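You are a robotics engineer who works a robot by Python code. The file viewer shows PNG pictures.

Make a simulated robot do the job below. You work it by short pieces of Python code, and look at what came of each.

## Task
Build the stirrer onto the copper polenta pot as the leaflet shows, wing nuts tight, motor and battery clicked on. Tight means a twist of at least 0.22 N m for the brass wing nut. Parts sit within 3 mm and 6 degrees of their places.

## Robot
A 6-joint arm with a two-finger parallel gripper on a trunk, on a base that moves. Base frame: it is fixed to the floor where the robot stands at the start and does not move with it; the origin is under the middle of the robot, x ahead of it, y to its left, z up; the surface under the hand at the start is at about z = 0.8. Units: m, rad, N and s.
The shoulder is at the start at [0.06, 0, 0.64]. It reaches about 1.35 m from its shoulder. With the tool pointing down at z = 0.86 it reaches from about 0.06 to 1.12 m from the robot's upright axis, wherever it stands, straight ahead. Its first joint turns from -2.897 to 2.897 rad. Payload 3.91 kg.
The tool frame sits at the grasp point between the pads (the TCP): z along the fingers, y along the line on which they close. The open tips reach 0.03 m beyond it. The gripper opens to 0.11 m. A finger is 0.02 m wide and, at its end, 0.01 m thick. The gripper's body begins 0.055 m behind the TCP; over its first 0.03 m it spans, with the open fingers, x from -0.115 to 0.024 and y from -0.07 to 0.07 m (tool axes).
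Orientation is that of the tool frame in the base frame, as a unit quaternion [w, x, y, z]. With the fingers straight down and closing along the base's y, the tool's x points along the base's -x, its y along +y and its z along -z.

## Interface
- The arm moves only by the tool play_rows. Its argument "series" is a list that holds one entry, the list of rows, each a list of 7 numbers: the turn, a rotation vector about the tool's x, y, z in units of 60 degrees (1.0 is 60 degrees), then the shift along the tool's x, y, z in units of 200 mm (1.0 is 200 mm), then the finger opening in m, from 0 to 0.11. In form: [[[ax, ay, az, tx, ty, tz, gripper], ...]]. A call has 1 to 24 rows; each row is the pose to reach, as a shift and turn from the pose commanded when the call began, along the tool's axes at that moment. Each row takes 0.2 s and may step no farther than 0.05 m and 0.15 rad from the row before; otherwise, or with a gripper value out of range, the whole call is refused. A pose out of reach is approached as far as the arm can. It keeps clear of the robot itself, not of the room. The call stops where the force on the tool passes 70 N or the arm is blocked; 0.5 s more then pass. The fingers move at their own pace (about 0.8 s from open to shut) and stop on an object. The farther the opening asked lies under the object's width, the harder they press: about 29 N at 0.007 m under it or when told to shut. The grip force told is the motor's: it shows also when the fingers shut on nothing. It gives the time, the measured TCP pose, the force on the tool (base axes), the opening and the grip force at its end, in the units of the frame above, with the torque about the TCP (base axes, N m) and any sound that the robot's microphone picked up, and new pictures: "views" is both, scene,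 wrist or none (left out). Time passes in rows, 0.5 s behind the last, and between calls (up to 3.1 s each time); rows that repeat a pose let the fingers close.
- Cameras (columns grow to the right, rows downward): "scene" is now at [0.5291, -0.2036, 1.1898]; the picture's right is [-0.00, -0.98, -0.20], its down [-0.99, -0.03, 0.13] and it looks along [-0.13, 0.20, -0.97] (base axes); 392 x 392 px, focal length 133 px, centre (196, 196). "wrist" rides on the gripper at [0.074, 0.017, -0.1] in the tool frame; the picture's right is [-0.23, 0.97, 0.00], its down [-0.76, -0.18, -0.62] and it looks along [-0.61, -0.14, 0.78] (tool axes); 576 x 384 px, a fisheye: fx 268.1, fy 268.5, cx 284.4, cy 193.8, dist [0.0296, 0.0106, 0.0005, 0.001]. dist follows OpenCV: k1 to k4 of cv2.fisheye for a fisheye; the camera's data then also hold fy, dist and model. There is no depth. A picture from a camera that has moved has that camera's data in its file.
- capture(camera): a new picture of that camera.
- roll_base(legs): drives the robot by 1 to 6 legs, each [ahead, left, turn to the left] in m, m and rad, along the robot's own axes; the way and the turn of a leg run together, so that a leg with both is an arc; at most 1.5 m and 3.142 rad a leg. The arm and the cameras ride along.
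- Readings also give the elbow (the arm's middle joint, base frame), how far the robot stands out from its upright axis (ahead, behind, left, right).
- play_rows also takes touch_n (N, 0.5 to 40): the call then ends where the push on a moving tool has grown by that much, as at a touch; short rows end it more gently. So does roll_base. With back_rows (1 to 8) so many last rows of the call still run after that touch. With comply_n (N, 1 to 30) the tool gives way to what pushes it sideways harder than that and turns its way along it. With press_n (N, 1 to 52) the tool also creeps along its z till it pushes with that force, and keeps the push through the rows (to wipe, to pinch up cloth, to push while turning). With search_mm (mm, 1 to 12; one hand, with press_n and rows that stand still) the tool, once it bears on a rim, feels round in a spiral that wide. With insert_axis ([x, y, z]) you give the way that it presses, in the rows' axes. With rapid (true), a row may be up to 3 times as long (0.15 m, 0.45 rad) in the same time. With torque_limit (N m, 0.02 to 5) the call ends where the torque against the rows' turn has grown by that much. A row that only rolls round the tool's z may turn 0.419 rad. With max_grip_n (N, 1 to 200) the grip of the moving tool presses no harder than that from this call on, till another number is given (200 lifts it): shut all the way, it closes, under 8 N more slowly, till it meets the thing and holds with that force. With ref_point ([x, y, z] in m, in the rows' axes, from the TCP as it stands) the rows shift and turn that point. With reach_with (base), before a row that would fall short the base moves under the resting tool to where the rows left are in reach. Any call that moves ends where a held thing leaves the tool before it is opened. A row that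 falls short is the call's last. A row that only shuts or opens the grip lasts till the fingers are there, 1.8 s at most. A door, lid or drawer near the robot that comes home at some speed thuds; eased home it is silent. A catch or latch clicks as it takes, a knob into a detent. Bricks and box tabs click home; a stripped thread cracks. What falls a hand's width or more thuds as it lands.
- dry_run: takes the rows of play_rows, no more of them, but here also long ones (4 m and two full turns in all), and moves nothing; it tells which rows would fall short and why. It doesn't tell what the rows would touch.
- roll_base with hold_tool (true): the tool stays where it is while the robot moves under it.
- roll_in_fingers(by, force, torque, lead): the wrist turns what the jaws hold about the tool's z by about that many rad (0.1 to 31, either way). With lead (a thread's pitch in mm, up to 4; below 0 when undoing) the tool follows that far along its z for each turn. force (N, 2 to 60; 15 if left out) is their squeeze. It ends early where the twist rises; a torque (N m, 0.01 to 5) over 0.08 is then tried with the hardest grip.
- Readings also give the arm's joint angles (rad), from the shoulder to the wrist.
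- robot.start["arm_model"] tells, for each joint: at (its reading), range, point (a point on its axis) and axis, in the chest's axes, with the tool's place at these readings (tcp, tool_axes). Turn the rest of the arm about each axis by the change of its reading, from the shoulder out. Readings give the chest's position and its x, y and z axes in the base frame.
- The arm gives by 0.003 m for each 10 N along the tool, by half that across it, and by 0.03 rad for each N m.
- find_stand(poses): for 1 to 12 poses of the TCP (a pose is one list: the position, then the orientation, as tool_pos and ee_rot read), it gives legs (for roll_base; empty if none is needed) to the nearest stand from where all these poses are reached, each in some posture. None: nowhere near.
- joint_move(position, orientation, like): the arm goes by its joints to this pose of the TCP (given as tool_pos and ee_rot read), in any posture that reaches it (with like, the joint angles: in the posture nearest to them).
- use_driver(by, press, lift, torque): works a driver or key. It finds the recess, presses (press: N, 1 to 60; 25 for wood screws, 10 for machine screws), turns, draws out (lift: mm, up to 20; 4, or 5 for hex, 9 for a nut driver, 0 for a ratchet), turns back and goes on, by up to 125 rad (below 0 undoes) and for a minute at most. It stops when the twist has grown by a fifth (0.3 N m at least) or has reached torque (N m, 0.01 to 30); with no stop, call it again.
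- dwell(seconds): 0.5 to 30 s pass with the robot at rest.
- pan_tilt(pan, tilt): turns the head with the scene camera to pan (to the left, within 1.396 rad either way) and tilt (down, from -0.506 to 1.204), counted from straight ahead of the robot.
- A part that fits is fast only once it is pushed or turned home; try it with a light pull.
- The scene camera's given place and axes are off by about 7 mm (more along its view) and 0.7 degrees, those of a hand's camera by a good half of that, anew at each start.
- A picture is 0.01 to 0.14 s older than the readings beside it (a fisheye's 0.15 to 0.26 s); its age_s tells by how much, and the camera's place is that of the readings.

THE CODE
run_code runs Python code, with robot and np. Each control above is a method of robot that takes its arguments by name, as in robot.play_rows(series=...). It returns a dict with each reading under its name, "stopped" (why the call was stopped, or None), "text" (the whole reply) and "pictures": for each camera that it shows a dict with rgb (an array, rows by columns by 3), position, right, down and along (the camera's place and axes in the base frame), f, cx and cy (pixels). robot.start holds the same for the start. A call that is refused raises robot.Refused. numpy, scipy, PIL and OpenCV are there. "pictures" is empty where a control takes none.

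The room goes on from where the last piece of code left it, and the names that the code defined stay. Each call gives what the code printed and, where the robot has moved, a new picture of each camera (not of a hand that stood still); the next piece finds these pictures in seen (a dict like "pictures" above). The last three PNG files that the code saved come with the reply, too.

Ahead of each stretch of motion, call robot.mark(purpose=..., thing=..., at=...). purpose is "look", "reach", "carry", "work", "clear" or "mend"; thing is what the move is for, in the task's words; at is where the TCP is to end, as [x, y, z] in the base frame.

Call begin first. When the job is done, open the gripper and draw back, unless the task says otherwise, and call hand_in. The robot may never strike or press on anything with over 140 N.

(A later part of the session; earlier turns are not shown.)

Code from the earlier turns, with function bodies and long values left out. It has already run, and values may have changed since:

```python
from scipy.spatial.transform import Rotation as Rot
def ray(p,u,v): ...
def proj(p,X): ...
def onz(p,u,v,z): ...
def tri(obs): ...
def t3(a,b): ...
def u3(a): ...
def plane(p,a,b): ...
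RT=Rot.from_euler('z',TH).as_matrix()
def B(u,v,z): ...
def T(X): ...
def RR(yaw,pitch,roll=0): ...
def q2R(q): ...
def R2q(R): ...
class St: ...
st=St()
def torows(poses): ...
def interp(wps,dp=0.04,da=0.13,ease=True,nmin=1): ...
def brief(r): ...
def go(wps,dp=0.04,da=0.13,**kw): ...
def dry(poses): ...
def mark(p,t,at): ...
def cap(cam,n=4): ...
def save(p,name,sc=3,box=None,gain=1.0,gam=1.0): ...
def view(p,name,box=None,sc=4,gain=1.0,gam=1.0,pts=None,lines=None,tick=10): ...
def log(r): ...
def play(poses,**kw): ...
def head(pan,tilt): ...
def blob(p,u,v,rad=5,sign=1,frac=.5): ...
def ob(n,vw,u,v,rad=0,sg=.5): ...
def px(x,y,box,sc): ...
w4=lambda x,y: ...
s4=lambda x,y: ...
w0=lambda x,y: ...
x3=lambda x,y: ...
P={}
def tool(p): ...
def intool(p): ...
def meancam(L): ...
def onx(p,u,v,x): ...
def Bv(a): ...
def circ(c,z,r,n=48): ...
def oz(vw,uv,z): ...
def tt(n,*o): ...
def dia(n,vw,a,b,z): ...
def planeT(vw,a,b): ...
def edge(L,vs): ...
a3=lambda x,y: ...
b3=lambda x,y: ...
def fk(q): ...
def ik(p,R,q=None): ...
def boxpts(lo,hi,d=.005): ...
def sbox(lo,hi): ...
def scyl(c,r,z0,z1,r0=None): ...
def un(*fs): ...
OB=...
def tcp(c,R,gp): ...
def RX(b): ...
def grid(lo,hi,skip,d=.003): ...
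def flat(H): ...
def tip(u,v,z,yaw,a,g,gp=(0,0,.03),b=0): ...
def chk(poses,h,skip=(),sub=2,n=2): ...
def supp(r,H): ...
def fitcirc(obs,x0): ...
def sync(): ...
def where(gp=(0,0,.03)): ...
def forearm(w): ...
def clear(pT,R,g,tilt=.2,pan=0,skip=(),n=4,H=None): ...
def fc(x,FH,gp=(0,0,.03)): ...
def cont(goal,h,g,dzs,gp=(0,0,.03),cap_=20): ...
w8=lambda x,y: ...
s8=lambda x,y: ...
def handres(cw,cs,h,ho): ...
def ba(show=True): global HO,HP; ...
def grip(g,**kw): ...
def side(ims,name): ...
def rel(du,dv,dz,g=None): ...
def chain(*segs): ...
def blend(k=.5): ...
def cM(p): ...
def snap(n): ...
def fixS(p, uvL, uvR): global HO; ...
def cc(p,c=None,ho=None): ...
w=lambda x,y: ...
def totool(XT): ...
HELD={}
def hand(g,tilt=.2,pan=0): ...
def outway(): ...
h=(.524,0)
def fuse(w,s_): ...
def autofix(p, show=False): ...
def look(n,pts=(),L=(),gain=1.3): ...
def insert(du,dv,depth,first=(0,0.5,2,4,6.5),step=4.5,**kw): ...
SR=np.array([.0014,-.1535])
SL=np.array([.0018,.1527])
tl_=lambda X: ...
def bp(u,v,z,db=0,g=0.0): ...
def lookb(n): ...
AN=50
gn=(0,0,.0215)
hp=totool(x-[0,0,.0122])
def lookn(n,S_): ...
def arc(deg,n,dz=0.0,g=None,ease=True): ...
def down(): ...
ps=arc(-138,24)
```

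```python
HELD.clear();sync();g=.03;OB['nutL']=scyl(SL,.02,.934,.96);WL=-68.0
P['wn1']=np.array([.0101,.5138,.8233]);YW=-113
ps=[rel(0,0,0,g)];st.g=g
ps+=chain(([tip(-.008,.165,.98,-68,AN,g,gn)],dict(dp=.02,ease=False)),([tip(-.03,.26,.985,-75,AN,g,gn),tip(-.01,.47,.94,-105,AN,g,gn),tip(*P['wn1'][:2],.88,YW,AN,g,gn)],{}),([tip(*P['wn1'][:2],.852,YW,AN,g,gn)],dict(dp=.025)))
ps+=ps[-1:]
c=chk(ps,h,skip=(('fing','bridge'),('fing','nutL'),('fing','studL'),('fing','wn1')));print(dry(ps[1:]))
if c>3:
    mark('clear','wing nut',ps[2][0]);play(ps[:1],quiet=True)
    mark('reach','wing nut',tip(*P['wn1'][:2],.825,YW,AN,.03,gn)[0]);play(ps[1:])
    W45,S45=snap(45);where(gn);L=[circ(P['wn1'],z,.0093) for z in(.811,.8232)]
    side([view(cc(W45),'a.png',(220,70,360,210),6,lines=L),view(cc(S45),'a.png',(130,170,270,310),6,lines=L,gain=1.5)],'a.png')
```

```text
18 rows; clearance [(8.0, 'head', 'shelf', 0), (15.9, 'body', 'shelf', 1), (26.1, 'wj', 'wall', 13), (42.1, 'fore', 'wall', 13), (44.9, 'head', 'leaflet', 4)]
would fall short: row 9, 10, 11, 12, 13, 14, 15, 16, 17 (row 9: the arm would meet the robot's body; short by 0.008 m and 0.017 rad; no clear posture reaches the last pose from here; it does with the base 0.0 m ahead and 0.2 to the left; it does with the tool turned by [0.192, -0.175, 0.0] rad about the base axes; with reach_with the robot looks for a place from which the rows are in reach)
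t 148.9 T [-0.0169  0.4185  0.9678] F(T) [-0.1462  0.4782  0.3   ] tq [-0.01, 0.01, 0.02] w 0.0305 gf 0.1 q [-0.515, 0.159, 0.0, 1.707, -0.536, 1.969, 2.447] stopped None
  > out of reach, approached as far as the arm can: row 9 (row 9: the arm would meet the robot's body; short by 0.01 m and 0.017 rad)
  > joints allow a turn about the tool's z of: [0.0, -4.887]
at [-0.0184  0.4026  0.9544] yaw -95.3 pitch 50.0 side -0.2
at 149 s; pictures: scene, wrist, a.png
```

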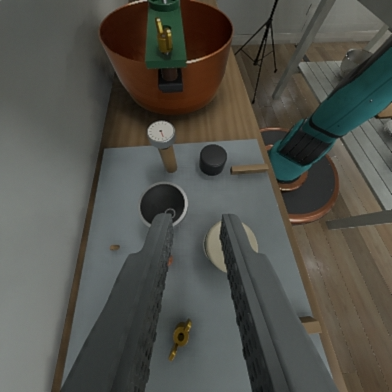

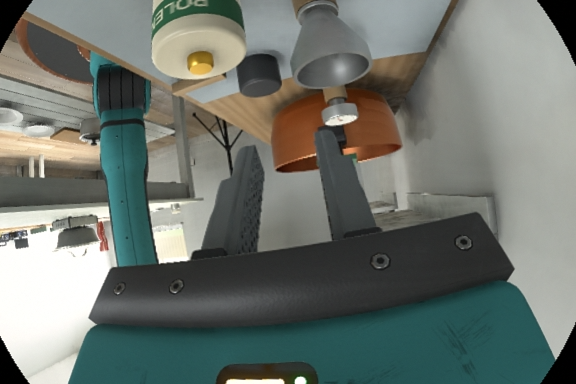

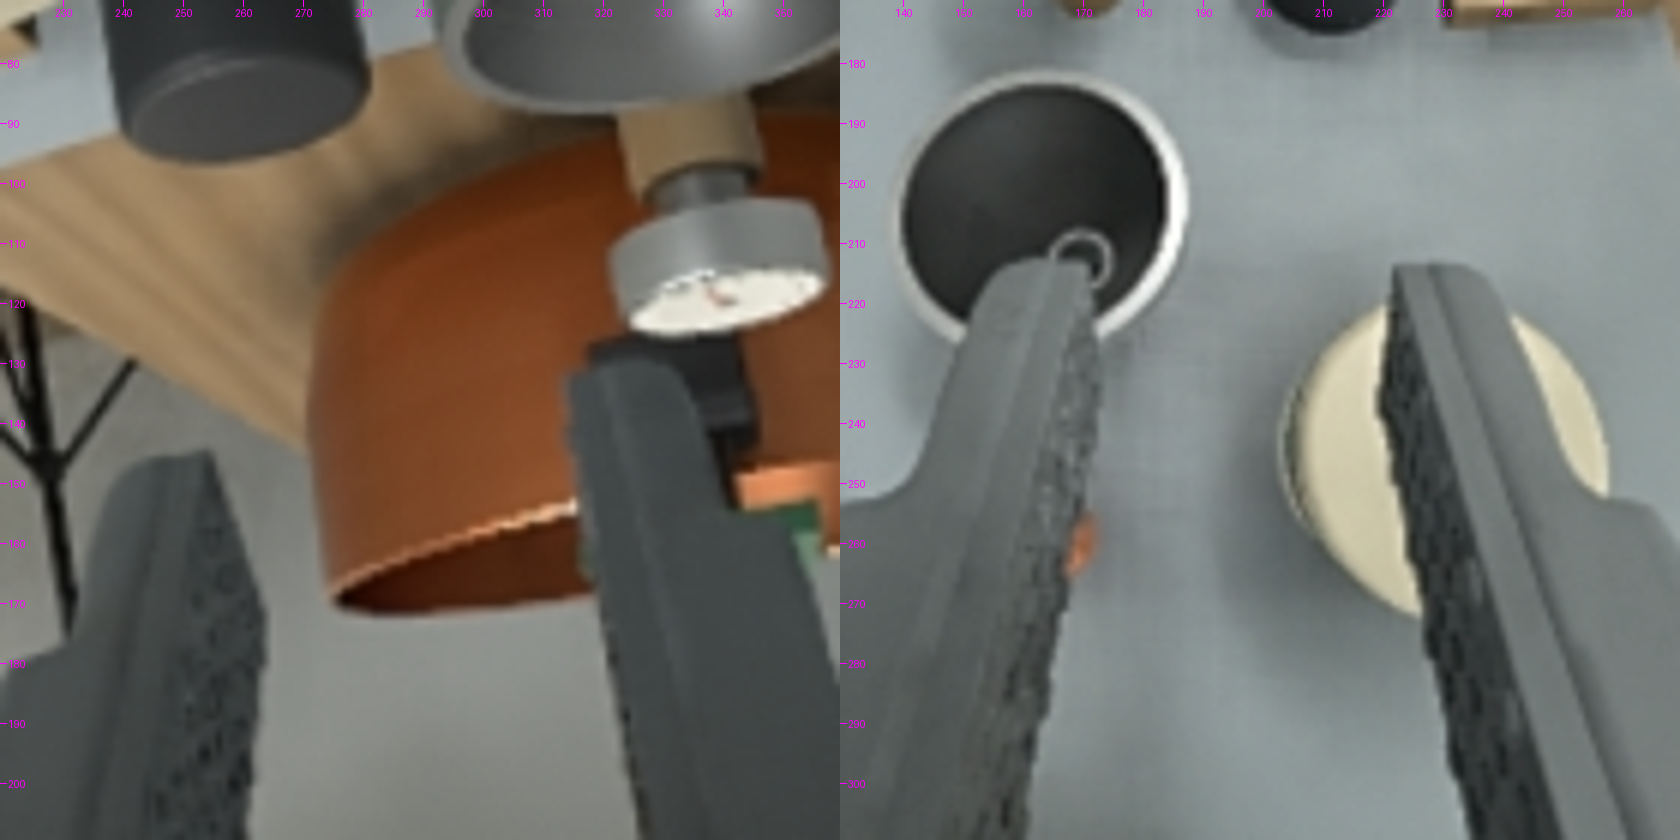

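```python
sync()
for a in(44,47,50):
    print(a,[(yaw,round(ik(*tip(*P['wn1'][:2],.85,yaw,a,0,gn)[:2])[5],2)) for yaw in(-90,-95,-100,-105,-110)])
for yaw,a in[(-100,50),(-103,48),(-106,46),(-108,45)]:
    print(yaw,a,dry([tip(-.005,.48,.92,-92,a,g,gn),tip(*P['wn1'][:2],.87,yaw+3,a,g,gn),tip(*P['wn1'][:2],.85,yaw,a,g,gn),tip(*P['wn1'][:2],.824,yaw,a,g,gn)])[:90])
a_=oz('S45',(190.5,321),.831);b_=oz('S45',(171,358.5),.831);print(np.degrees(np.arctan2(*(a_-b_)[1::-1])))
```

```text
44 [(-90, np.float64(1.79)), (-95, np.float64(1.82)), (-100, np.float64(1.85)), (-105, np.float64(1.88)), (-110, np.float64(1.9))]
47 [(-90, np.float64(1.82)), (-95, np.float64(1.86)), (-100, np.float64(1.89)), (-105, np.float64(1.92)), (-110, np.float64(1.95))]
50 [(-90, np.float64(1.86)), (-95, np.float64(1.9)), (-100, np.float64(1.93)), (-105, np.float64(1.96)), (-110, np.float64(1.99))]
-100 50 would fall short: row 2, 3, 4 (row 2: the arm would meet the robot's body; short by 0.041 
-103 48 would fall short: row 2, 3, 4 (row 2: the arm would meet the robot's body; short by 0.033 
-106 46 would fall short: row 2, 3, 4 (row 2: the arm would meet the robot's body; short by 0.029 
-108 45 would fall short: row 2, 3, 4 (row 2: the arm would meet the robot's body; short by 0.031 
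-128.4992913733747
at 149 s; pictures: scene, wrist
```

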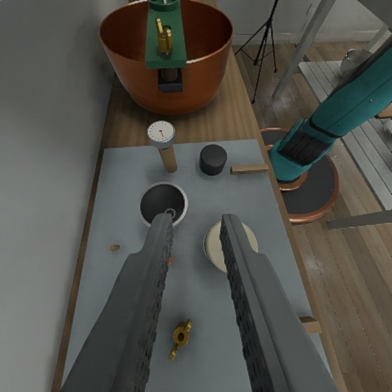

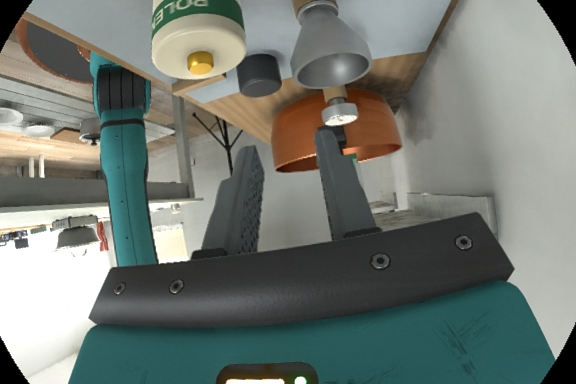

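```python
for a in(38,42,45,48,50):
    o=[]
    for yaw in(-80,-85,-90,-95,-100,-105,-110):
        t=dry([tip(-.005,.48,.92,-80,a,g,gn),tip(*P['wn1'][:2],.855,yaw,a,g,gn),tip(*P['wn1'][:2],.824,yaw,a,g,gn)]);o.append((yaw,t.startswith('every')))
    print(a,o)
for a in(40,43,45):
    H=hand(.018,*h);print(a,[(yaw,min(clear(T(tip(*SR,z,yaw,a,0,gn)[0]),RR(yaw,a),0,H=H,skip=(('fing','studL'),('fing','studR'),('fing','bridge')),n=1)[0][0] for z in(.951,.966))) for yaw in(-70,-60,-45,-30,0,30,45,58)])
```

```text
38 [(-80, True), (-85, True), (-90, True), (-95, True), (-100, True), (-105, True), (-110, True)]
42 [(-80, True), (-85, True), (-90, True), (-95, True), (-100, True), (-105, True), (-110, False)]
45 [(-80, True), (-85, True), (-90, True), (-95, True), (-100, True), (-105, False), (-110, False)]
48 [(-80, True), (-85, True), (-90, True), (-95, True), (-100, False), (-105, False), (-110, False)]
50 [(-80, True), (-85, True), (-90, True), (-95, True), (-100, False), (-105, False), (-110, False)]
40 [(-70, 1.2), (-60, -0.2), (-45, 0.1), (-30, 3.2), (0, 16.1), (30, 3.2), (45, 0.1), (58, -0.3)]
43 [(-70, 2.8), (-60, 2.1), (-45, 2.9), (-30, 6.4), (0, 20.4), (30, 6.4), (45, 2.9), (58, 2.1)]
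45 [(-70, 3.5), (-60, 3.2), (-45, 4.8), (-30, 9.0), (0, 22.9), (30, 9.0), (45, 4.8), (58, 3.3)]
at 149 s; pictures: scene, wrist
```

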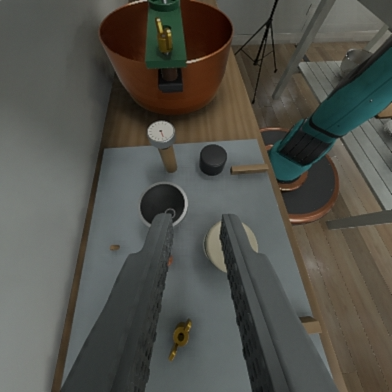

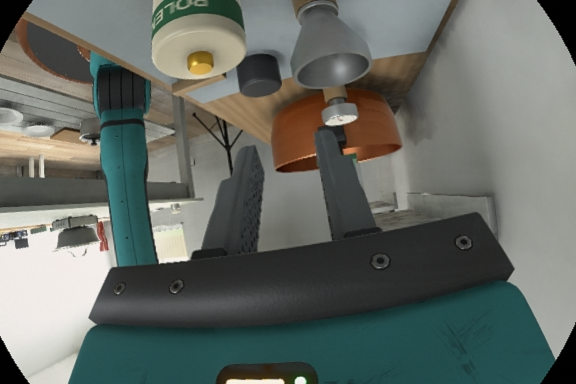

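```python
YW=-99;AN=45
def ok(ps):
    t=dry(ps if len(ps)<=24 else ps[len(ps)%2-1+2*(len(ps)%2==0)::2][:24]);
    if not t.startswith('every'):print(t)
    return t.startswith('every')
ps=chain(([tip(-.002,.48,.925,-95,AN,g,gn),tip(*P['wn1'][:2],.88,YW+1,AN,g,gn)],{}),([tip(*P['wn1'][:2],.852,YW,AN,.034,gn)],dict(dp=.025)));ps+=ps[-1:]
c=chk(ps,h,skip=(('fing','wn1'),))
if c>3 and ok(ps):
    mark('reach','wing nut',tip(*P['wn1'][:2],.825,YW,AN,.03,gn)[0]);play(ps)
    W46,S46=snap(46);where(gn);L=[circ(P['wn1'],z,.0093) for z in(.811,.8232)]
    side([view(cc(W46),'a.png',(220,70,360,210),6,lines=L),view(cc(S46),'a.png',(130,170,270,310),6,lines=L,gain=1.5)],'a.png')
```

```text
9 rows; clearance [(46.0, 'fing', 'motor', 1), (48.7, 'fing', 'funnel', 0), (62.9, 'fing', 'coup', 7), (68.8, 'wj', 'wall', 7)]
t 150.8 T [0.015  0.5299 0.8677] F(T) [-0.4489 -0.2418 -0.9   ] tq [-0.02, 0.03, -0.02] w 0.0333 gf 0.0 q [-0.565, 0.356, 0.0, 1.6, -0.401, 1.862, 2.611] stopped None
  > joints allow a turn about the tool's z of: [0.0, -5.236]
at [0.0129 0.5145 0.8525] yaw -99.0 pitch 45.2 side 0.2
at 151 s; pictures: scene, wrist, a.png
```

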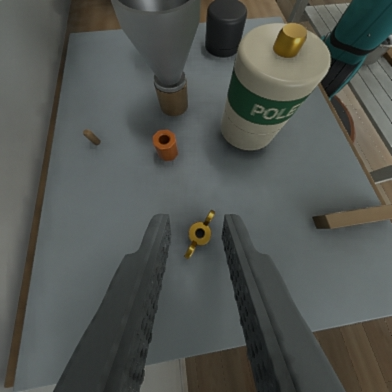

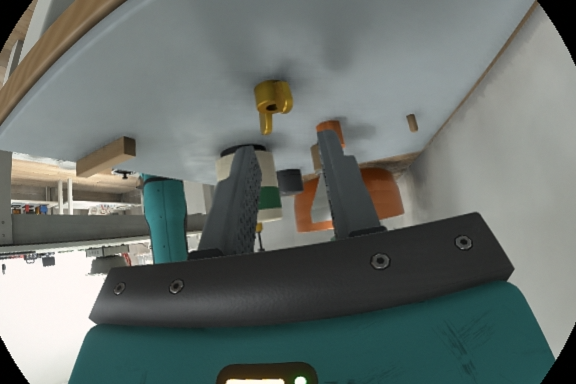

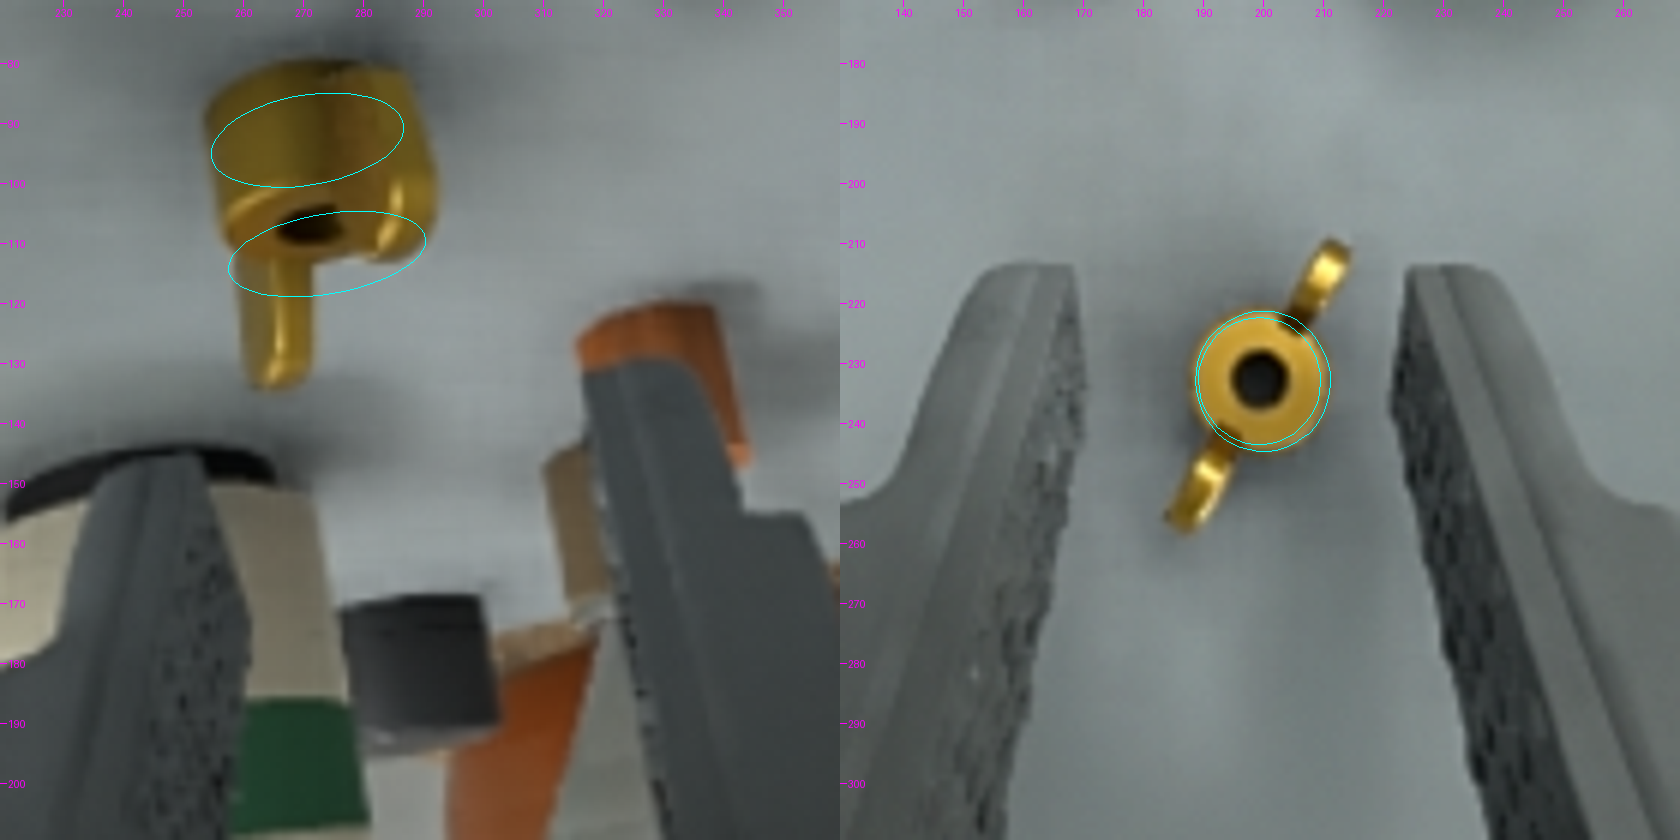

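```python
def wait(t=.5):
    st.r=robot.dwell(seconds=t);return st.r
wait();W46,S46=snap(46);where(gn)
print(fixS(S46,(168.4,213.2),(224,213.4)))
x=tt('wn1',('W46',blob(W46,272,110,9)[:2]),('S46',blob(S46,199.5,233,8)[:2]))
view(cc(W46),'b.png',(220,70,360,210),4,lines=L)
if np.linalg.norm(x-P['wn1'])<.004:
    sync();a=tip(x[0],x[1],x[2]+.0008,YW,AN,.03,gn)
    play(interp([a],dp=.0045),touch_n=3);where(gn);play([rel(0,0,0,0.0)]*2,max_grip_n=16)
    W47,S47=snap(47);where(gn)
    mark('carry','wing nut',tip(*SR,.952,55,AN,0,gn)[0])
    go([tip(x[0]-.004,x[1]-.004,.846,YW+5,AN,0.0,gn)],dp=.012);W48,S48=snap(48)
    side([view(cc(W47),'a.png',(245,110,325,200),7),view(cc(W48),'a.png',(245,110,325,200),7),view(cc(S48),'a.png',(160,190,240,280),7,gain=1.5)],'a.png')
```

```text
at [0.0129 0.5145 0.8526] yaw -99.0 pitch 45.1 side 0.1
[0.0027 0.0123]
wn1 [0.0092 0.5142 0.8235] [[0.5, -0.1], [0.3, 0.0]]
t 153.4 T [0.0126 0.5286 0.8386] F(T) [-0.6402 -0.3003  0.3   ] tq [-0.01, -0.02, -0.01] w 0.0307 gf 0.0 q [-0.567, 0.37, 0.0, 1.635, -0.391, 1.822, 2.637] stopped None
  > joints allow a turn about the tool's z of: [0.0, -5.236]
at [0.0102 0.5135 0.8235] yaw -99.4 pitch 45.2 side 0.2
t 154.5 T [0.011  0.5289 0.8386] F(T) [ 0.3295 -0.7358  1.8   ] tq [-0.08, -0.03, 0.02] w 0.0182 gf 14.0 q [-0.567, 0.37, 0.0, 1.635, -0.387, 1.822, 2.637] stopped None
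  > mean force: [0.08, -0.22, 1.17]
  > joints allow a turn about the tool's z of: [0.0, -5.236]
at [0.009  0.5145 0.8233] yaw -99.2 pitch 45.1 side 0.0
t 155.6 T [0.0062 0.5252 0.8607] F(T) [ 1.044   0.0055 -0.6   ] tq [0.03, -0.03, -0.02] w 0.0182 gf 14.2 q [-0.583, 0.333, 0.0, 1.646, -0.436, 1.813, 2.571] stopped None
  > joints allow a turn about the tool's z of: [0.175, -5.236]
at 156 s; pictures: scene, wrist, b.png, a.png
```

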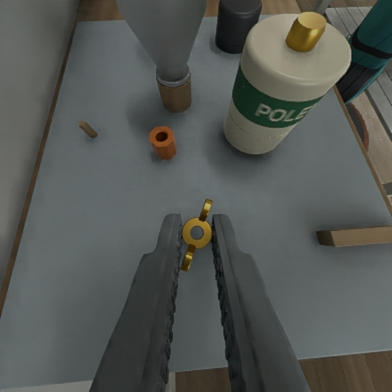

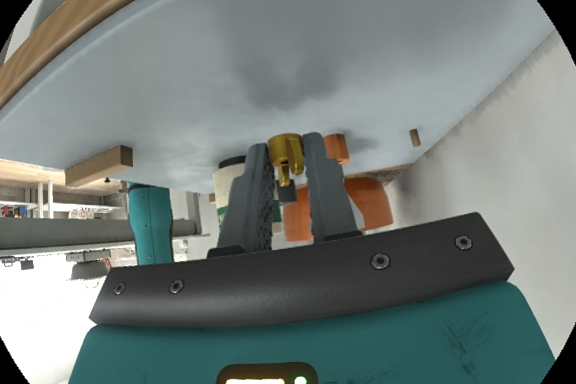

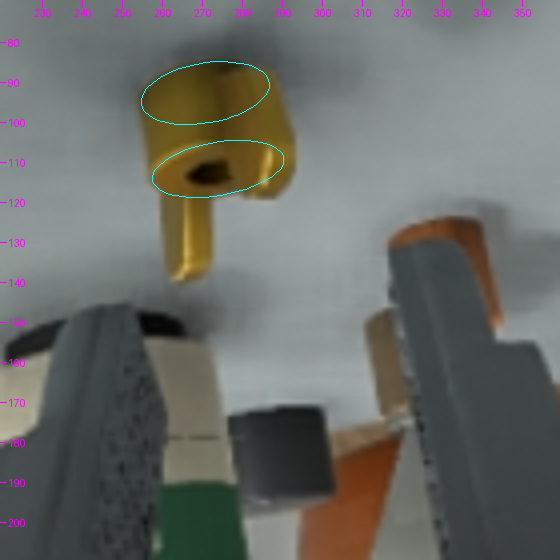

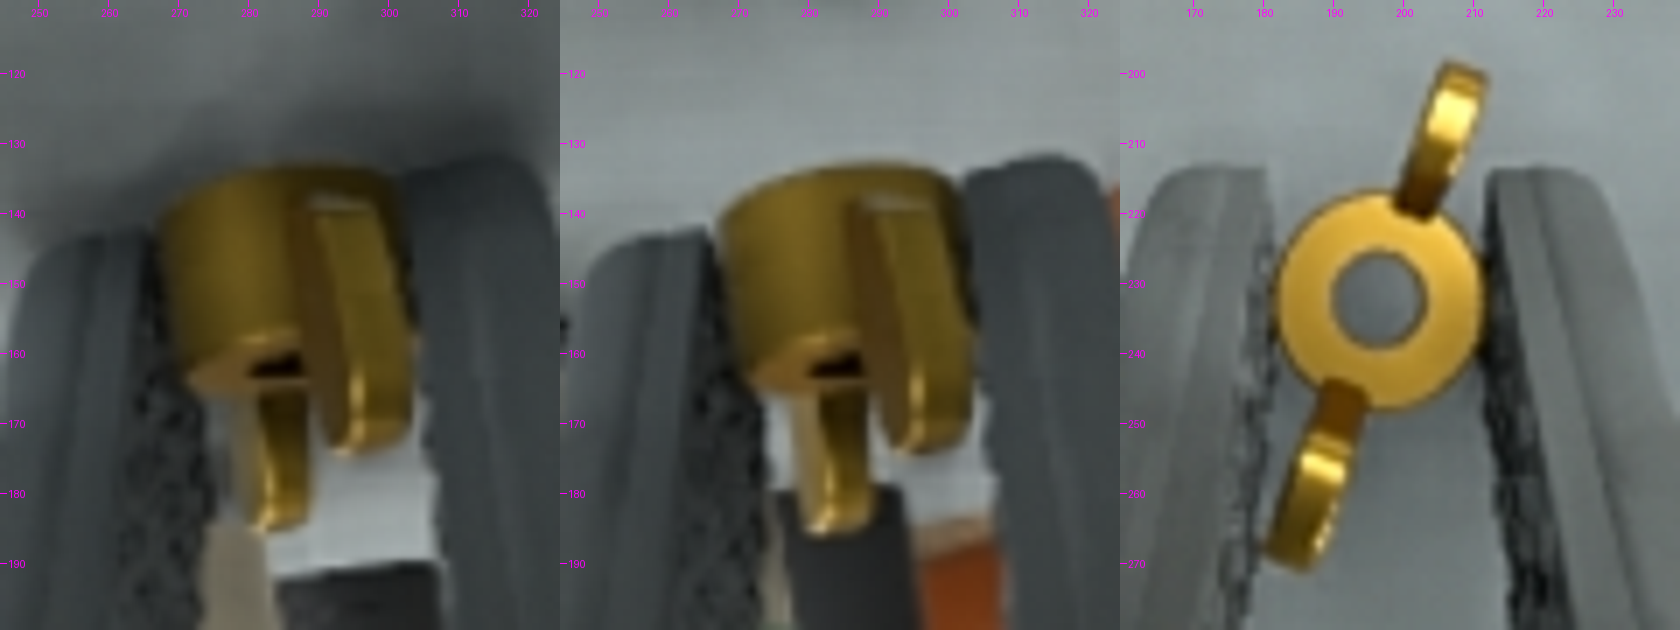

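```python
print(fixS(S48,(180.3,213.3),(211.9,213.4)))
x=tt('hub top',('W48',(286.8,161.3)),('S48',(196.5,232.3)))
hp=totool(x-[0,0,.0122]);print(hp);OB.pop('wn1');g=0.0
HELD.update(w=.0182,pts=totool(boxpts(x-[.015,.015,.0122],x+[.015,.015,.008])));blend(.7)
ps=chain(([tip(.0,.505,.875,-85,AN,g,hp),tip(-.03,.44,.935,-65,AN,g,hp),tip(-.06,.25,.965,-20,AN,g,hp),tip(-.06,-.08,.965,38,AN,g,hp),tip(-.025,-.145,.962,54,AN,g,hp)],{}),([tip(*SR,.9525,55,AN,g,hp)],dict(dp=.012)))
c=chk(ps,h,skip=(('held','studR'),('fing','studR')))
def ok(ps):
    idx=np.unique(np.linspace(0,len(ps)-1,min(24,len(ps))).round().astype(int));t=dry([ps[i] for i in idx])
    if not t.startswith('every'):print(t)
    return t.startswith('every')
print(ok(ps[::3]+[tip(*SR,.94,y,AN,g,hp) for y in range(55,-71,-15)]))
if c>1 and ok(ps):
    play(ps);wait();c=lookn(49,SR)
```

```text
[0.0029 0.013 ]
hub top [0.0051 0.5086 0.8453] [[0.2, -0.0], [0.2, 0.0]]
[ 0.0078 -0.0004  0.0311]
26 rows; clearance [(4.8, 'head', 'shelf', 25), (17.7, 'fing', 'bridge', 25), (25.5, 'held', 'bridge', 16), (25.6, 'held', 'nutL', 12), (30.3, 'held', 'tray', 0)]
True
t 162.6 T [-0.0064 -0.1671  0.9798] F(T) [ 1.4558  0.0268 -0.1   ] tq [-0.01, -0.01, -0.01] w 0.0182 gf 13.3 q [1.066, -0.098, 0.0, 1.953, 0.775, 1.48, -1.878] stopped None
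  > joints allow a turn about the tool's z of: [4.887, -1.047]
at [ 0.0027 -0.1537  0.9521] yaw 54.6 pitch 45.0 side 0.3
at 163 s; pictures: scene, wrist, a.png
```

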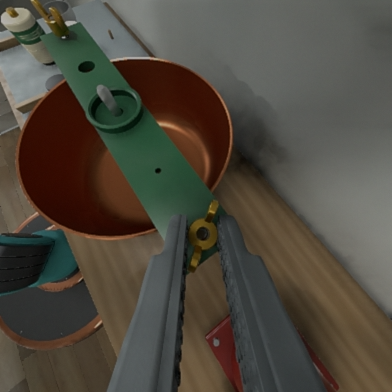

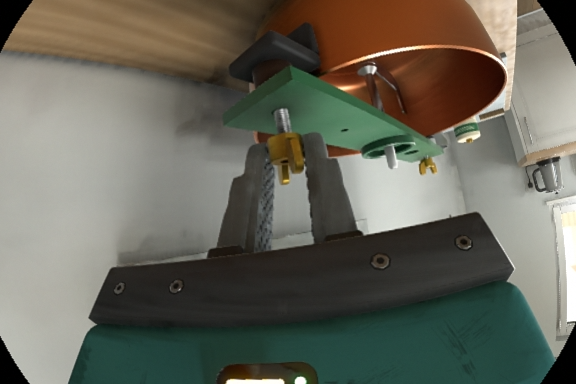

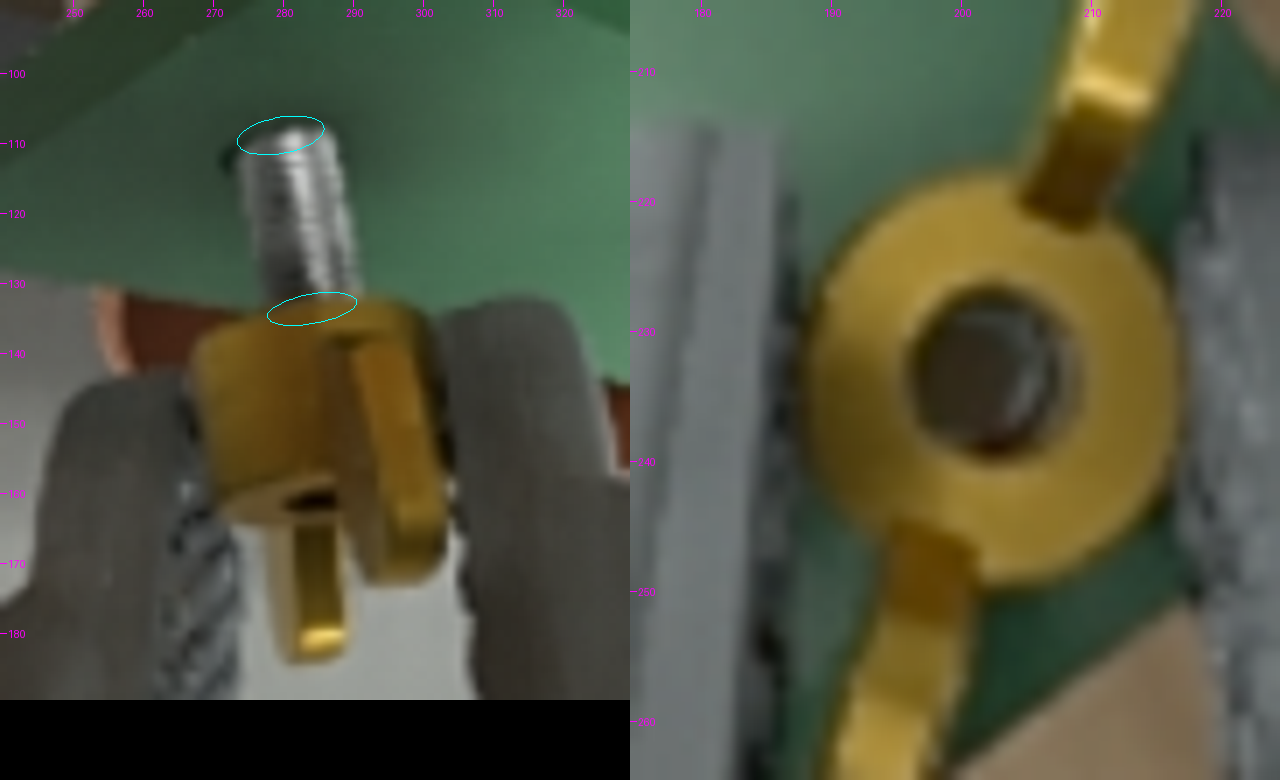

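```python
sync()
r=play([rel(-.9,.55,-z) for z in (0,.5,1.5,3,4.5,6.5,8.5,10.5,12,13.5,15)],touch_n=4);c=lookn(50,SR)
```

```text
t 164.8 T [-0.008  -0.1664  0.9748] F(T) [ 2.5875 -0.2546 -0.4   ] tq [-0.1, -0.02, -0.04] w 0.0182 gf 14.1 q [1.068, -0.101, 0.0, 1.958, 0.777, 1.475, -1.883] stopped stopped in row 6: the force on the tool changed by as much as was asked; the commanded pose now lies on the row's line, as far along as the tool got
  > joints allow a turn about the tool's z of: [4.887, -1.047]
  > stopped in row 6: the force on the tool changed by as much as was asked; the commanded pose now lies on the row's line, as far along as the tool got
at [ 0.0014 -0.1532  0.9484] yaw 54.5 pitch 44.8 side 0.3
at 165 s; pictures: scene, wrist, a.png
```

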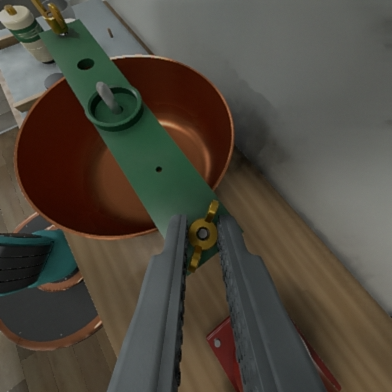

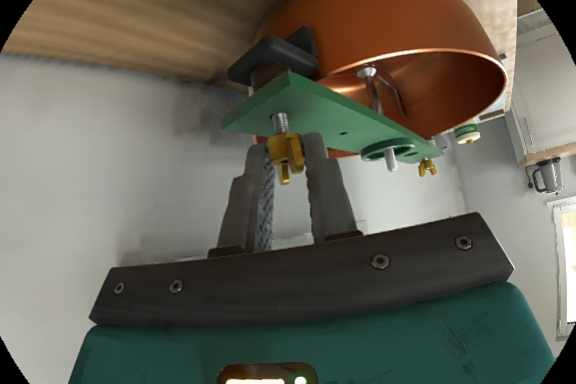

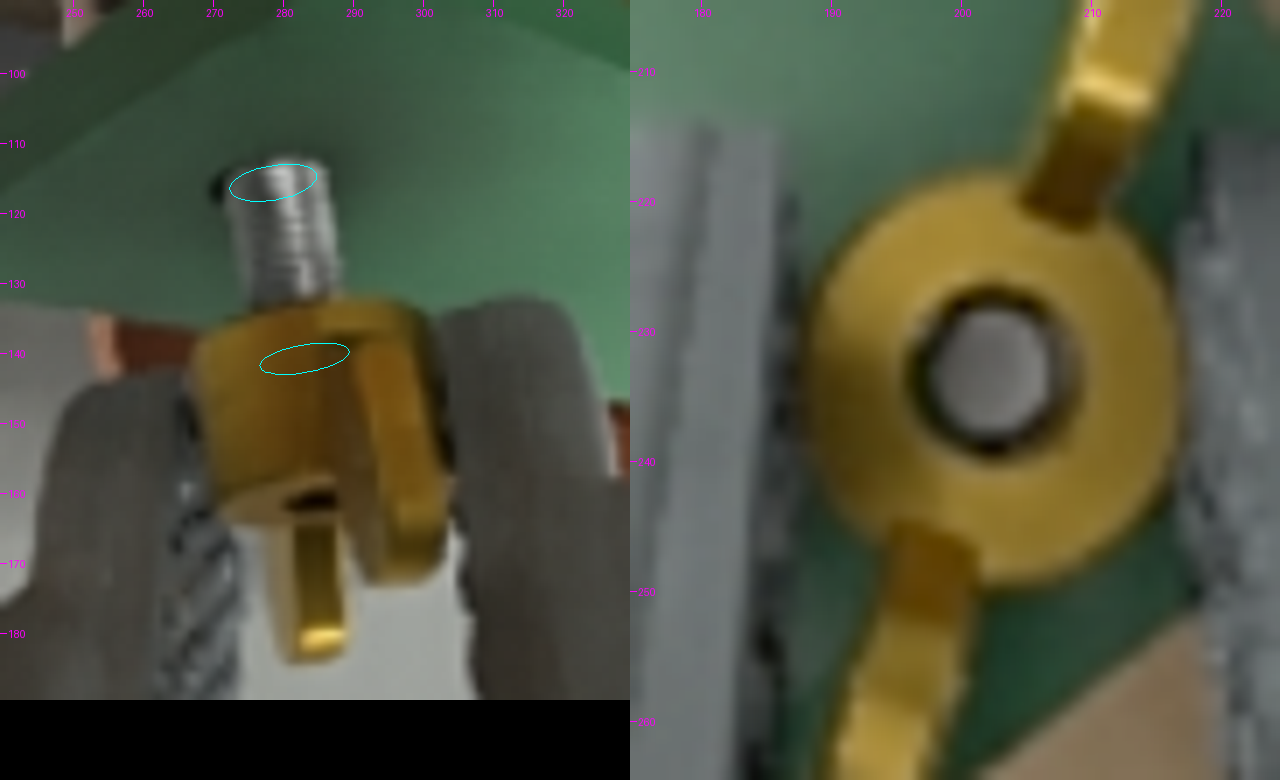

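```python
sync();mark('work','wing nut',tip(*SR,.939,-70,AN,0,hp)[0])
ps=[(p+RT@[.0005,0,0],R,g_) for p,R,g_ in arc(-125,24)];chk(ps,h,skip=(('held','studR'),('fing','studR')))
r=play(ps,press_n=4,insert_axis=down(),torque_limit=.2);c=lookn(51,SR)
if c[2]<.942 and not r['stopped']:
    sync();f=np.array(r['ft_force'])@RT*.12
    r=play([rel(f[0],f[1],z) for z in(.5,1,1.5,2,2.5,3)]+[rel(f[0],f[1],3)]*2,touch_n=6);c=lookn(52,SR)
```

```text
24 rows; clearance [(3.7, 'head', 'shelf', 21), (6.3, 'body', 'shelf', 23), (13.5, 'fing', 'bridge', 0), (14.3, 'held', 'bridge', 6)]
t 170.1 T [-0.0041 -0.1356  0.9664] F(T) [-3.2301 -1.4058  3.1   ] tq [-0.07, 0.15, -0.04] w 0.0175 gf 16.0 q [0.494, -0.276, 0.0, 2.133, -0.808, 0.981, 1.389] stopped None
  > joints allow a turn about the tool's z of: [1.571, -4.363]
at [ 0.0008 -0.1515  0.9388] yaw -70.0 pitch 44.9 side 0.3
t 171.8 T [-0.004  -0.1357  0.9665] F(T) [-3.5012 -0.8613 -2.8   ] tq [-0.01, 0.11, -0.08] w 0.0175 gf 15.8 q [0.494, -0.274, 0.0, 2.131, -0.805, 0.983, 1.386] stopped None
  > mean force: [-4.25, 0.11, -1.83]
  > joints allow a turn about the tool's z of: [1.571, -4.363]
at [ 0.0009 -0.1514  0.9387] yaw -70.2 pitch 44.6 side 0.4
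at 172 s; pictures: scene, wrist, a.png
```

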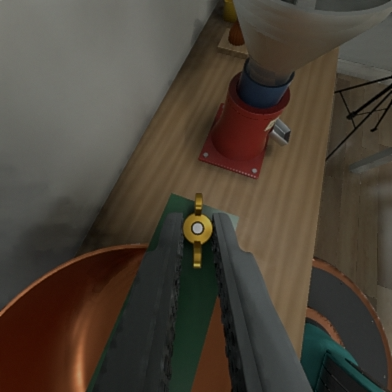

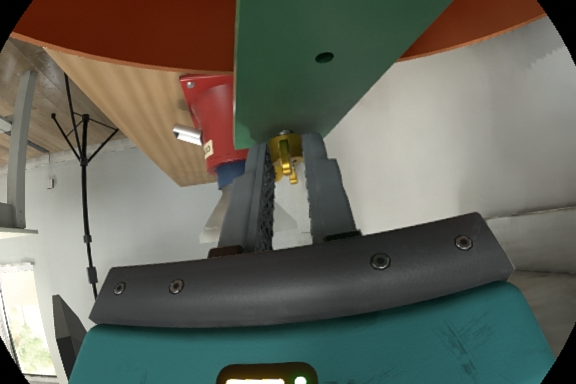

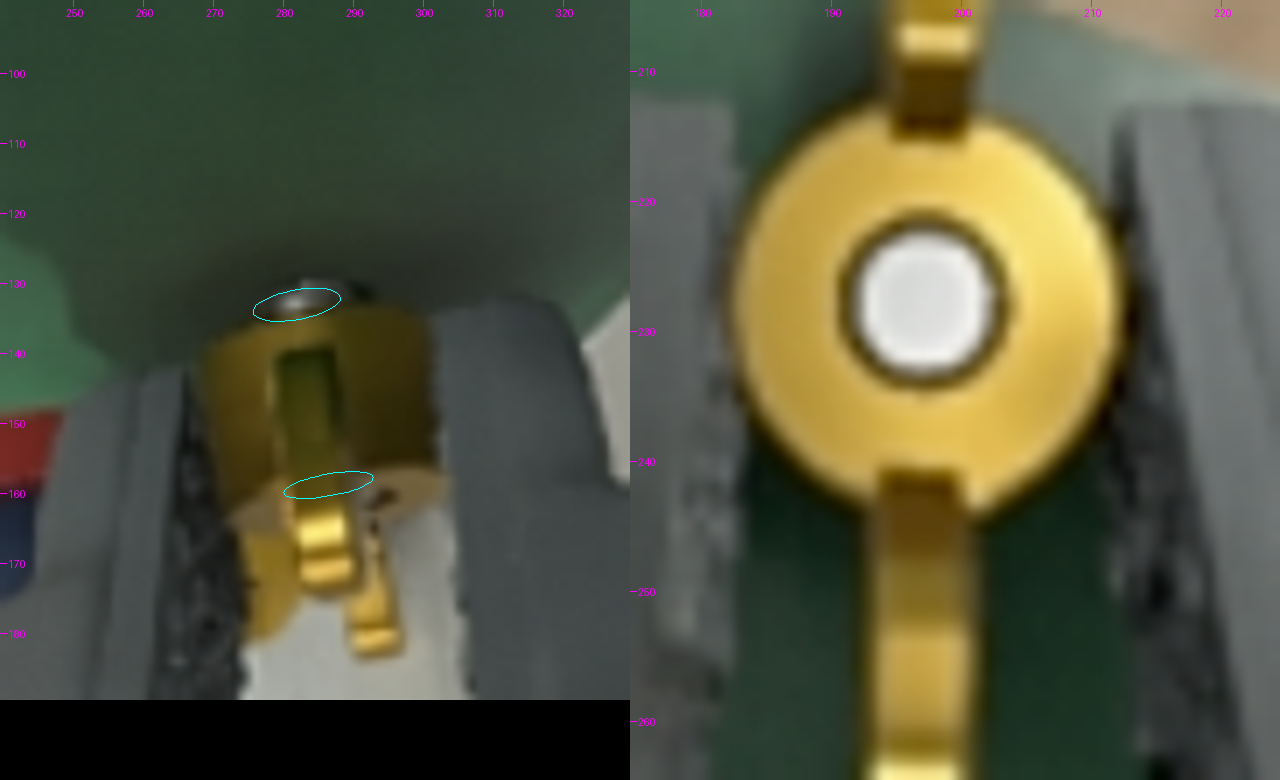

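```python
HELD.clear();sync();OB['nutR']=scyl(SR,.02,.934,.96);gf=(0,.0605,.03)
SL=np.array([.0013,.1527]);SR=np.array([.0014,-.1535])
ps=[rel(-.5,0,-1.5,.03)];st.g=.03
ps+=chain(([tip(-.012,-.148,.976,-70,45,.04,gn)],dict(dp=.018,ease=False)),([tip(-.05,-.15,.99,-76,32,.07,gn),tip(SR[0]-.021,SR[1],.972,-90,0,.11,gf)],dict(dp=.03)),([tip(SR[0]-.020,SR[1],.9415,-90,0,.11,gf)],dict(dp=.015)))
c=chk(ps,h,skip=(('fing','nutR'),('fing','bridge'),('fing','studR')))
def ring(S_,z,d0=.0115,n=24,a=.005,b=.0097):
    ph=np.linspace(np.pi,-np.pi,2001)[1:-1];X=np.c_[d0*np.cos(ph)+a*np.sign(np.cos(ph)),d0*np.sin(ph)+b*np.sign(np.sin(ph))];X=np.r_[[[-d0-a,0]],X,[[-d0-a,0]]]
    sl=np.r_[0,np.cumsum(np.linalg.norm(np.diff(X,axis=0),axis=1))];q=np.linspace(0,sl[-1],n+1)[1:]
    return [tip(S_[0]+np.interp(t,sl,X[:,0]),S_[1]+np.interp(t,sl,X[:,1]),z,-90,0,.11,gf) for t in q]
for S_ in(SR,SL): print(sorted(clear(T(p),R,g_,*h,skip=('nutL','nutR','studL','studR','bridge'),n=1)[0] for p,R,g_ in ring(S_,.9415))[:2])
if c>3 and ok(ps+ring(SR,.9415)[::4]):
    mark('work','wing nut',ps[-1][0]);play(ps[:1],quiet=True);play(ps[1:]);wait();W53,S53=snap(53);where(gf)
    L=[circ(SR,z,.0093) for z in(.939,.951)]
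    side([view(cc(W53),'a.png',(350,80,490,220),6,lines=L),view(cc(S53),'a.png',(20,170,160,310),6,lines=L,gain=1.5)],'a.png')
```

```text
15 rows; clearance [(6.1, 'head', 'shelf', 0), (11.1, 'body', 'shelf', 0), (31.5, 'fing', 'pot', 14), (32.5, 'fing', 'earR', 14), (45.7, 'fing', 'shelf', 5)]
[(17.8, 'fing', 'shelf'), (17.8, 'fing', 'shelf')]
[(17.9, 'fing', 'shelf'), (17.9, 'fing', 'shelf')]
t 175.7 T [-0.0797 -0.1543  0.9731] F(T) [ 0.1462 -0.4782 -0.4   ] tq [0.0, -0.03, 0.02] w 0.1097 gf 0.0 q [0.84, -0.236, 0.0, 1.977, -0.005, 1.393, 1.031] stopped None
  > joints allow a turn about the tool's z of: [1.92, -4.014]
at [-0.0189 -0.1546  0.9436] yaw -90.1 pitch 0.6 side 0.1
at 176 s; pictures: scene, wrist, a.png
```

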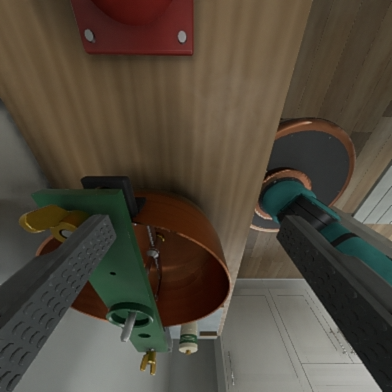

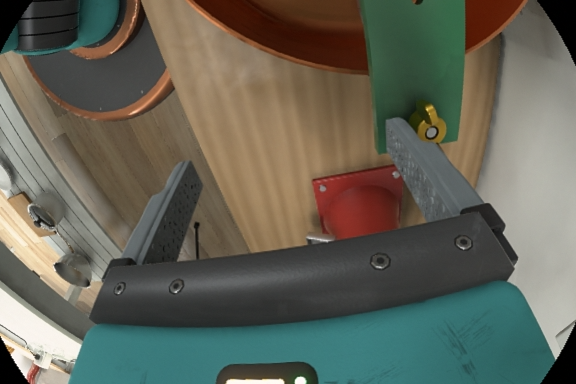

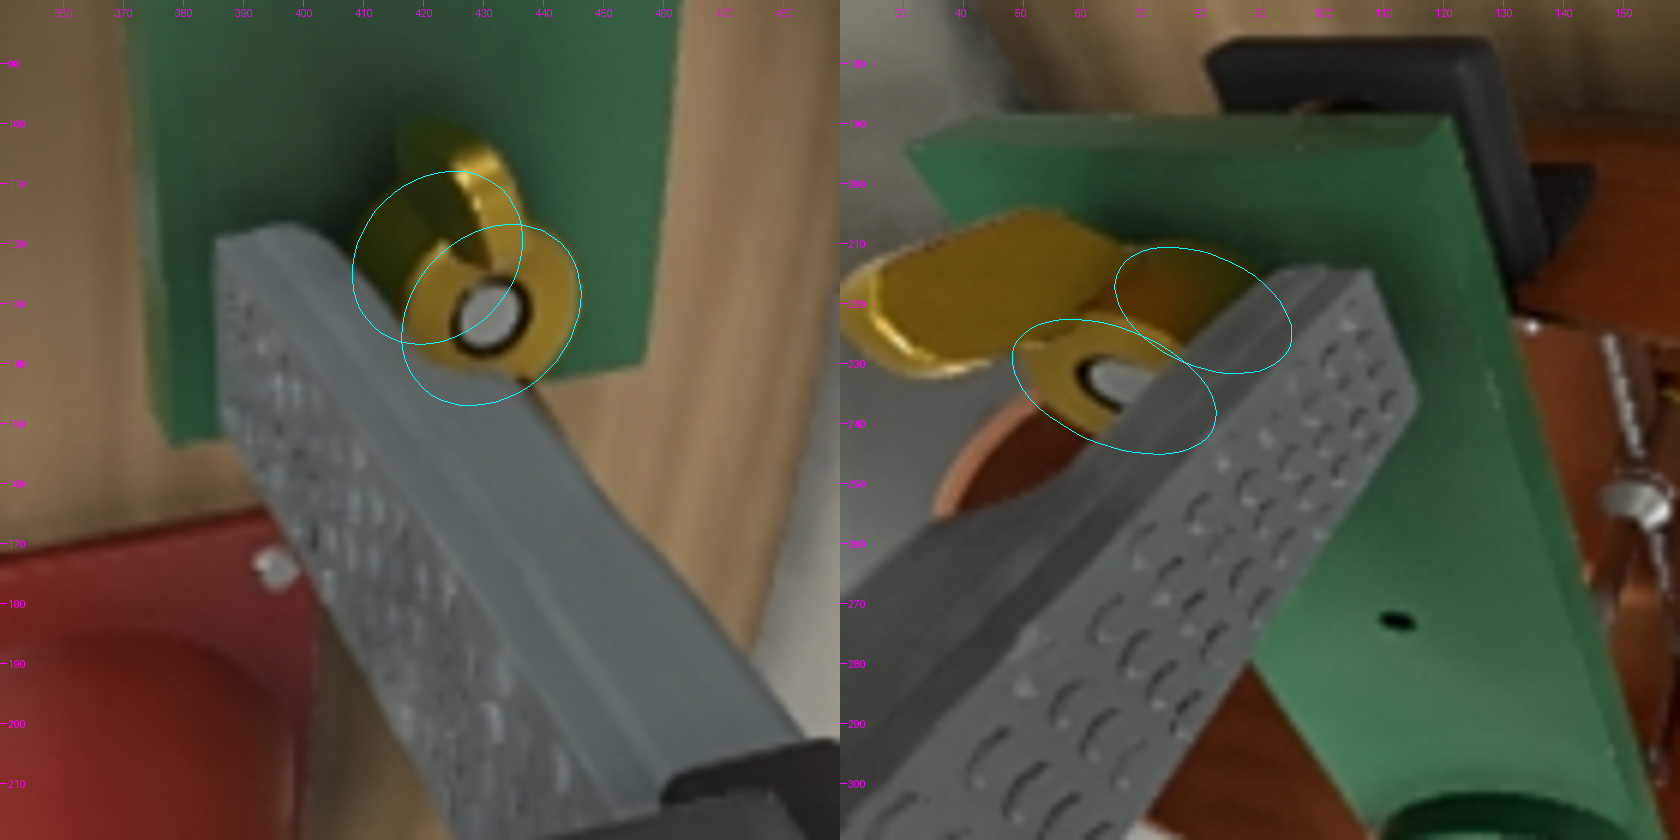

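```python
sync()
def lookp(n,S_,z=.939):
    w,s_=snap(n);where(gf);L=[circ(S_,zz,.0093) for zz in(z,z+.012)]
    side([view(cc(w),'a.png',(350,80,470,200),6,lines=L),view(cc(s_),'a.png',(20,170,160,290),6,lines=L,gain=1.5)],'a.png')
r=play(ring(SR,.9405),touch_n=8);lookp(54,SR)
```

```text
t 182.0 T [-0.0749 -0.1544  0.9687] F(T) [-0.0926 -2.4334 -0.1   ] tq [-0.03, 0.03, -0.17] w 0.1097 gf 0.0 q [0.84, -0.227, 0.0, 1.977, 0.005, 1.391, 1.035] stopped None
  > joints allow a turn about the tool's z of: [1.92, -4.014]
at [-0.015  -0.1545  0.9392] yaw -90.4 pitch -0.4 side -0.0
at 182 s; pictures: scene, wrist, a.png
```

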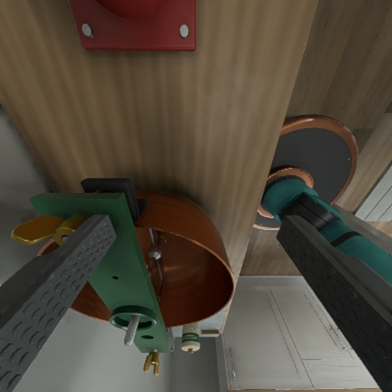

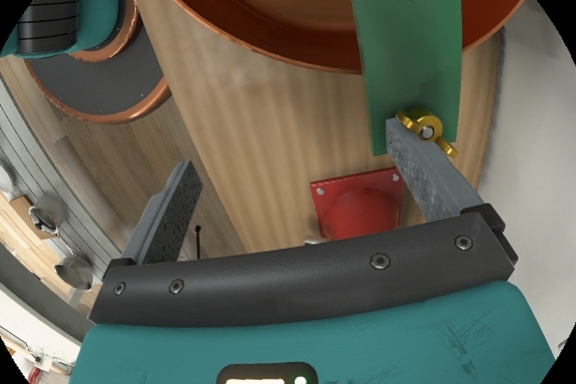

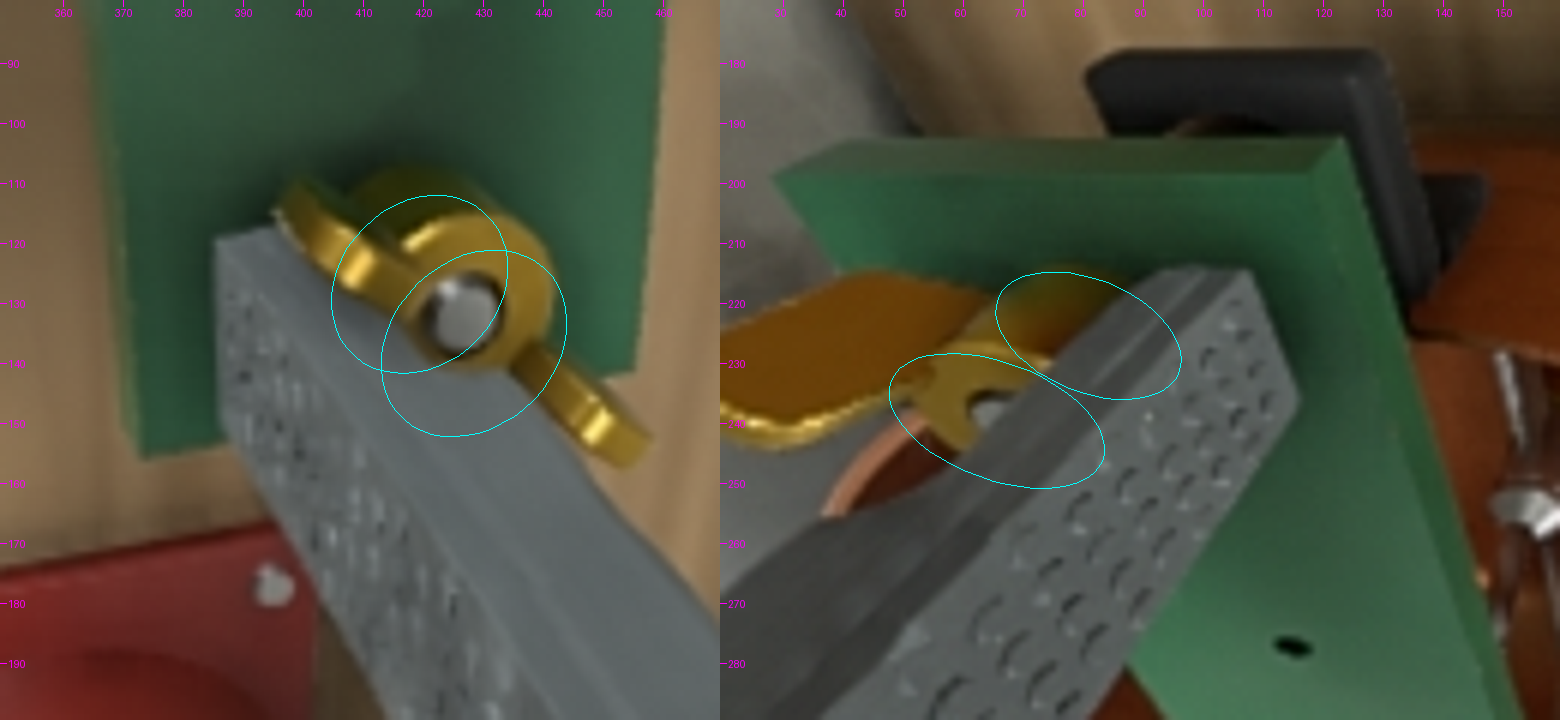

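```python
ims=[]
for i in range(5):
    r=play(ring(SR,.9405),touch_n=8);w=cap('wrist');ims.append(view(w,'b.png',(395,100,465,165),5))
    if r['stopped']:break
side(ims,'b.png');lookp(55,SR,.934)
```

```text
t 187.8 T [-0.075  -0.1544  0.9698] F(T) [ 0.0268 -1.4558 -0.7   ] tq [-0.04, 0.01, -0.16] w 0.1097 gf 0.3 q [0.84, -0.227, 0.0, 1.977, 0.003, 1.393, 1.035] stopped None
  > joints allow a turn about the tool's z of: [1.92, -4.014]
t 193.8 T [-0.0759 -0.1603  0.9698] F(T) [-0.4568 -0.5579 -0.7   ] tq [0.04, -0.01, -0.04] w 0.1097 gf 0.0 q [0.852, -0.222, 0.0, 1.974, 0.007, 1.393, 1.019] stopped stopped in row 24: the force on the tool changed by as much as was asked; the commanded pose now lies on the row's line, as far along as the tool got
  > joints allow a turn about the tool's z of: [1.92, -4.014]
  > stopped in row 24: the force on the tool changed by as much as was asked; the commanded pose now lies on the row's line, as far along as the tool got
at [-0.0152 -0.1602  0.9392] yaw -90.2 pitch -0.5 side -0.0
at 194 s; pictures: scene, wrist, b.png, a.png
```

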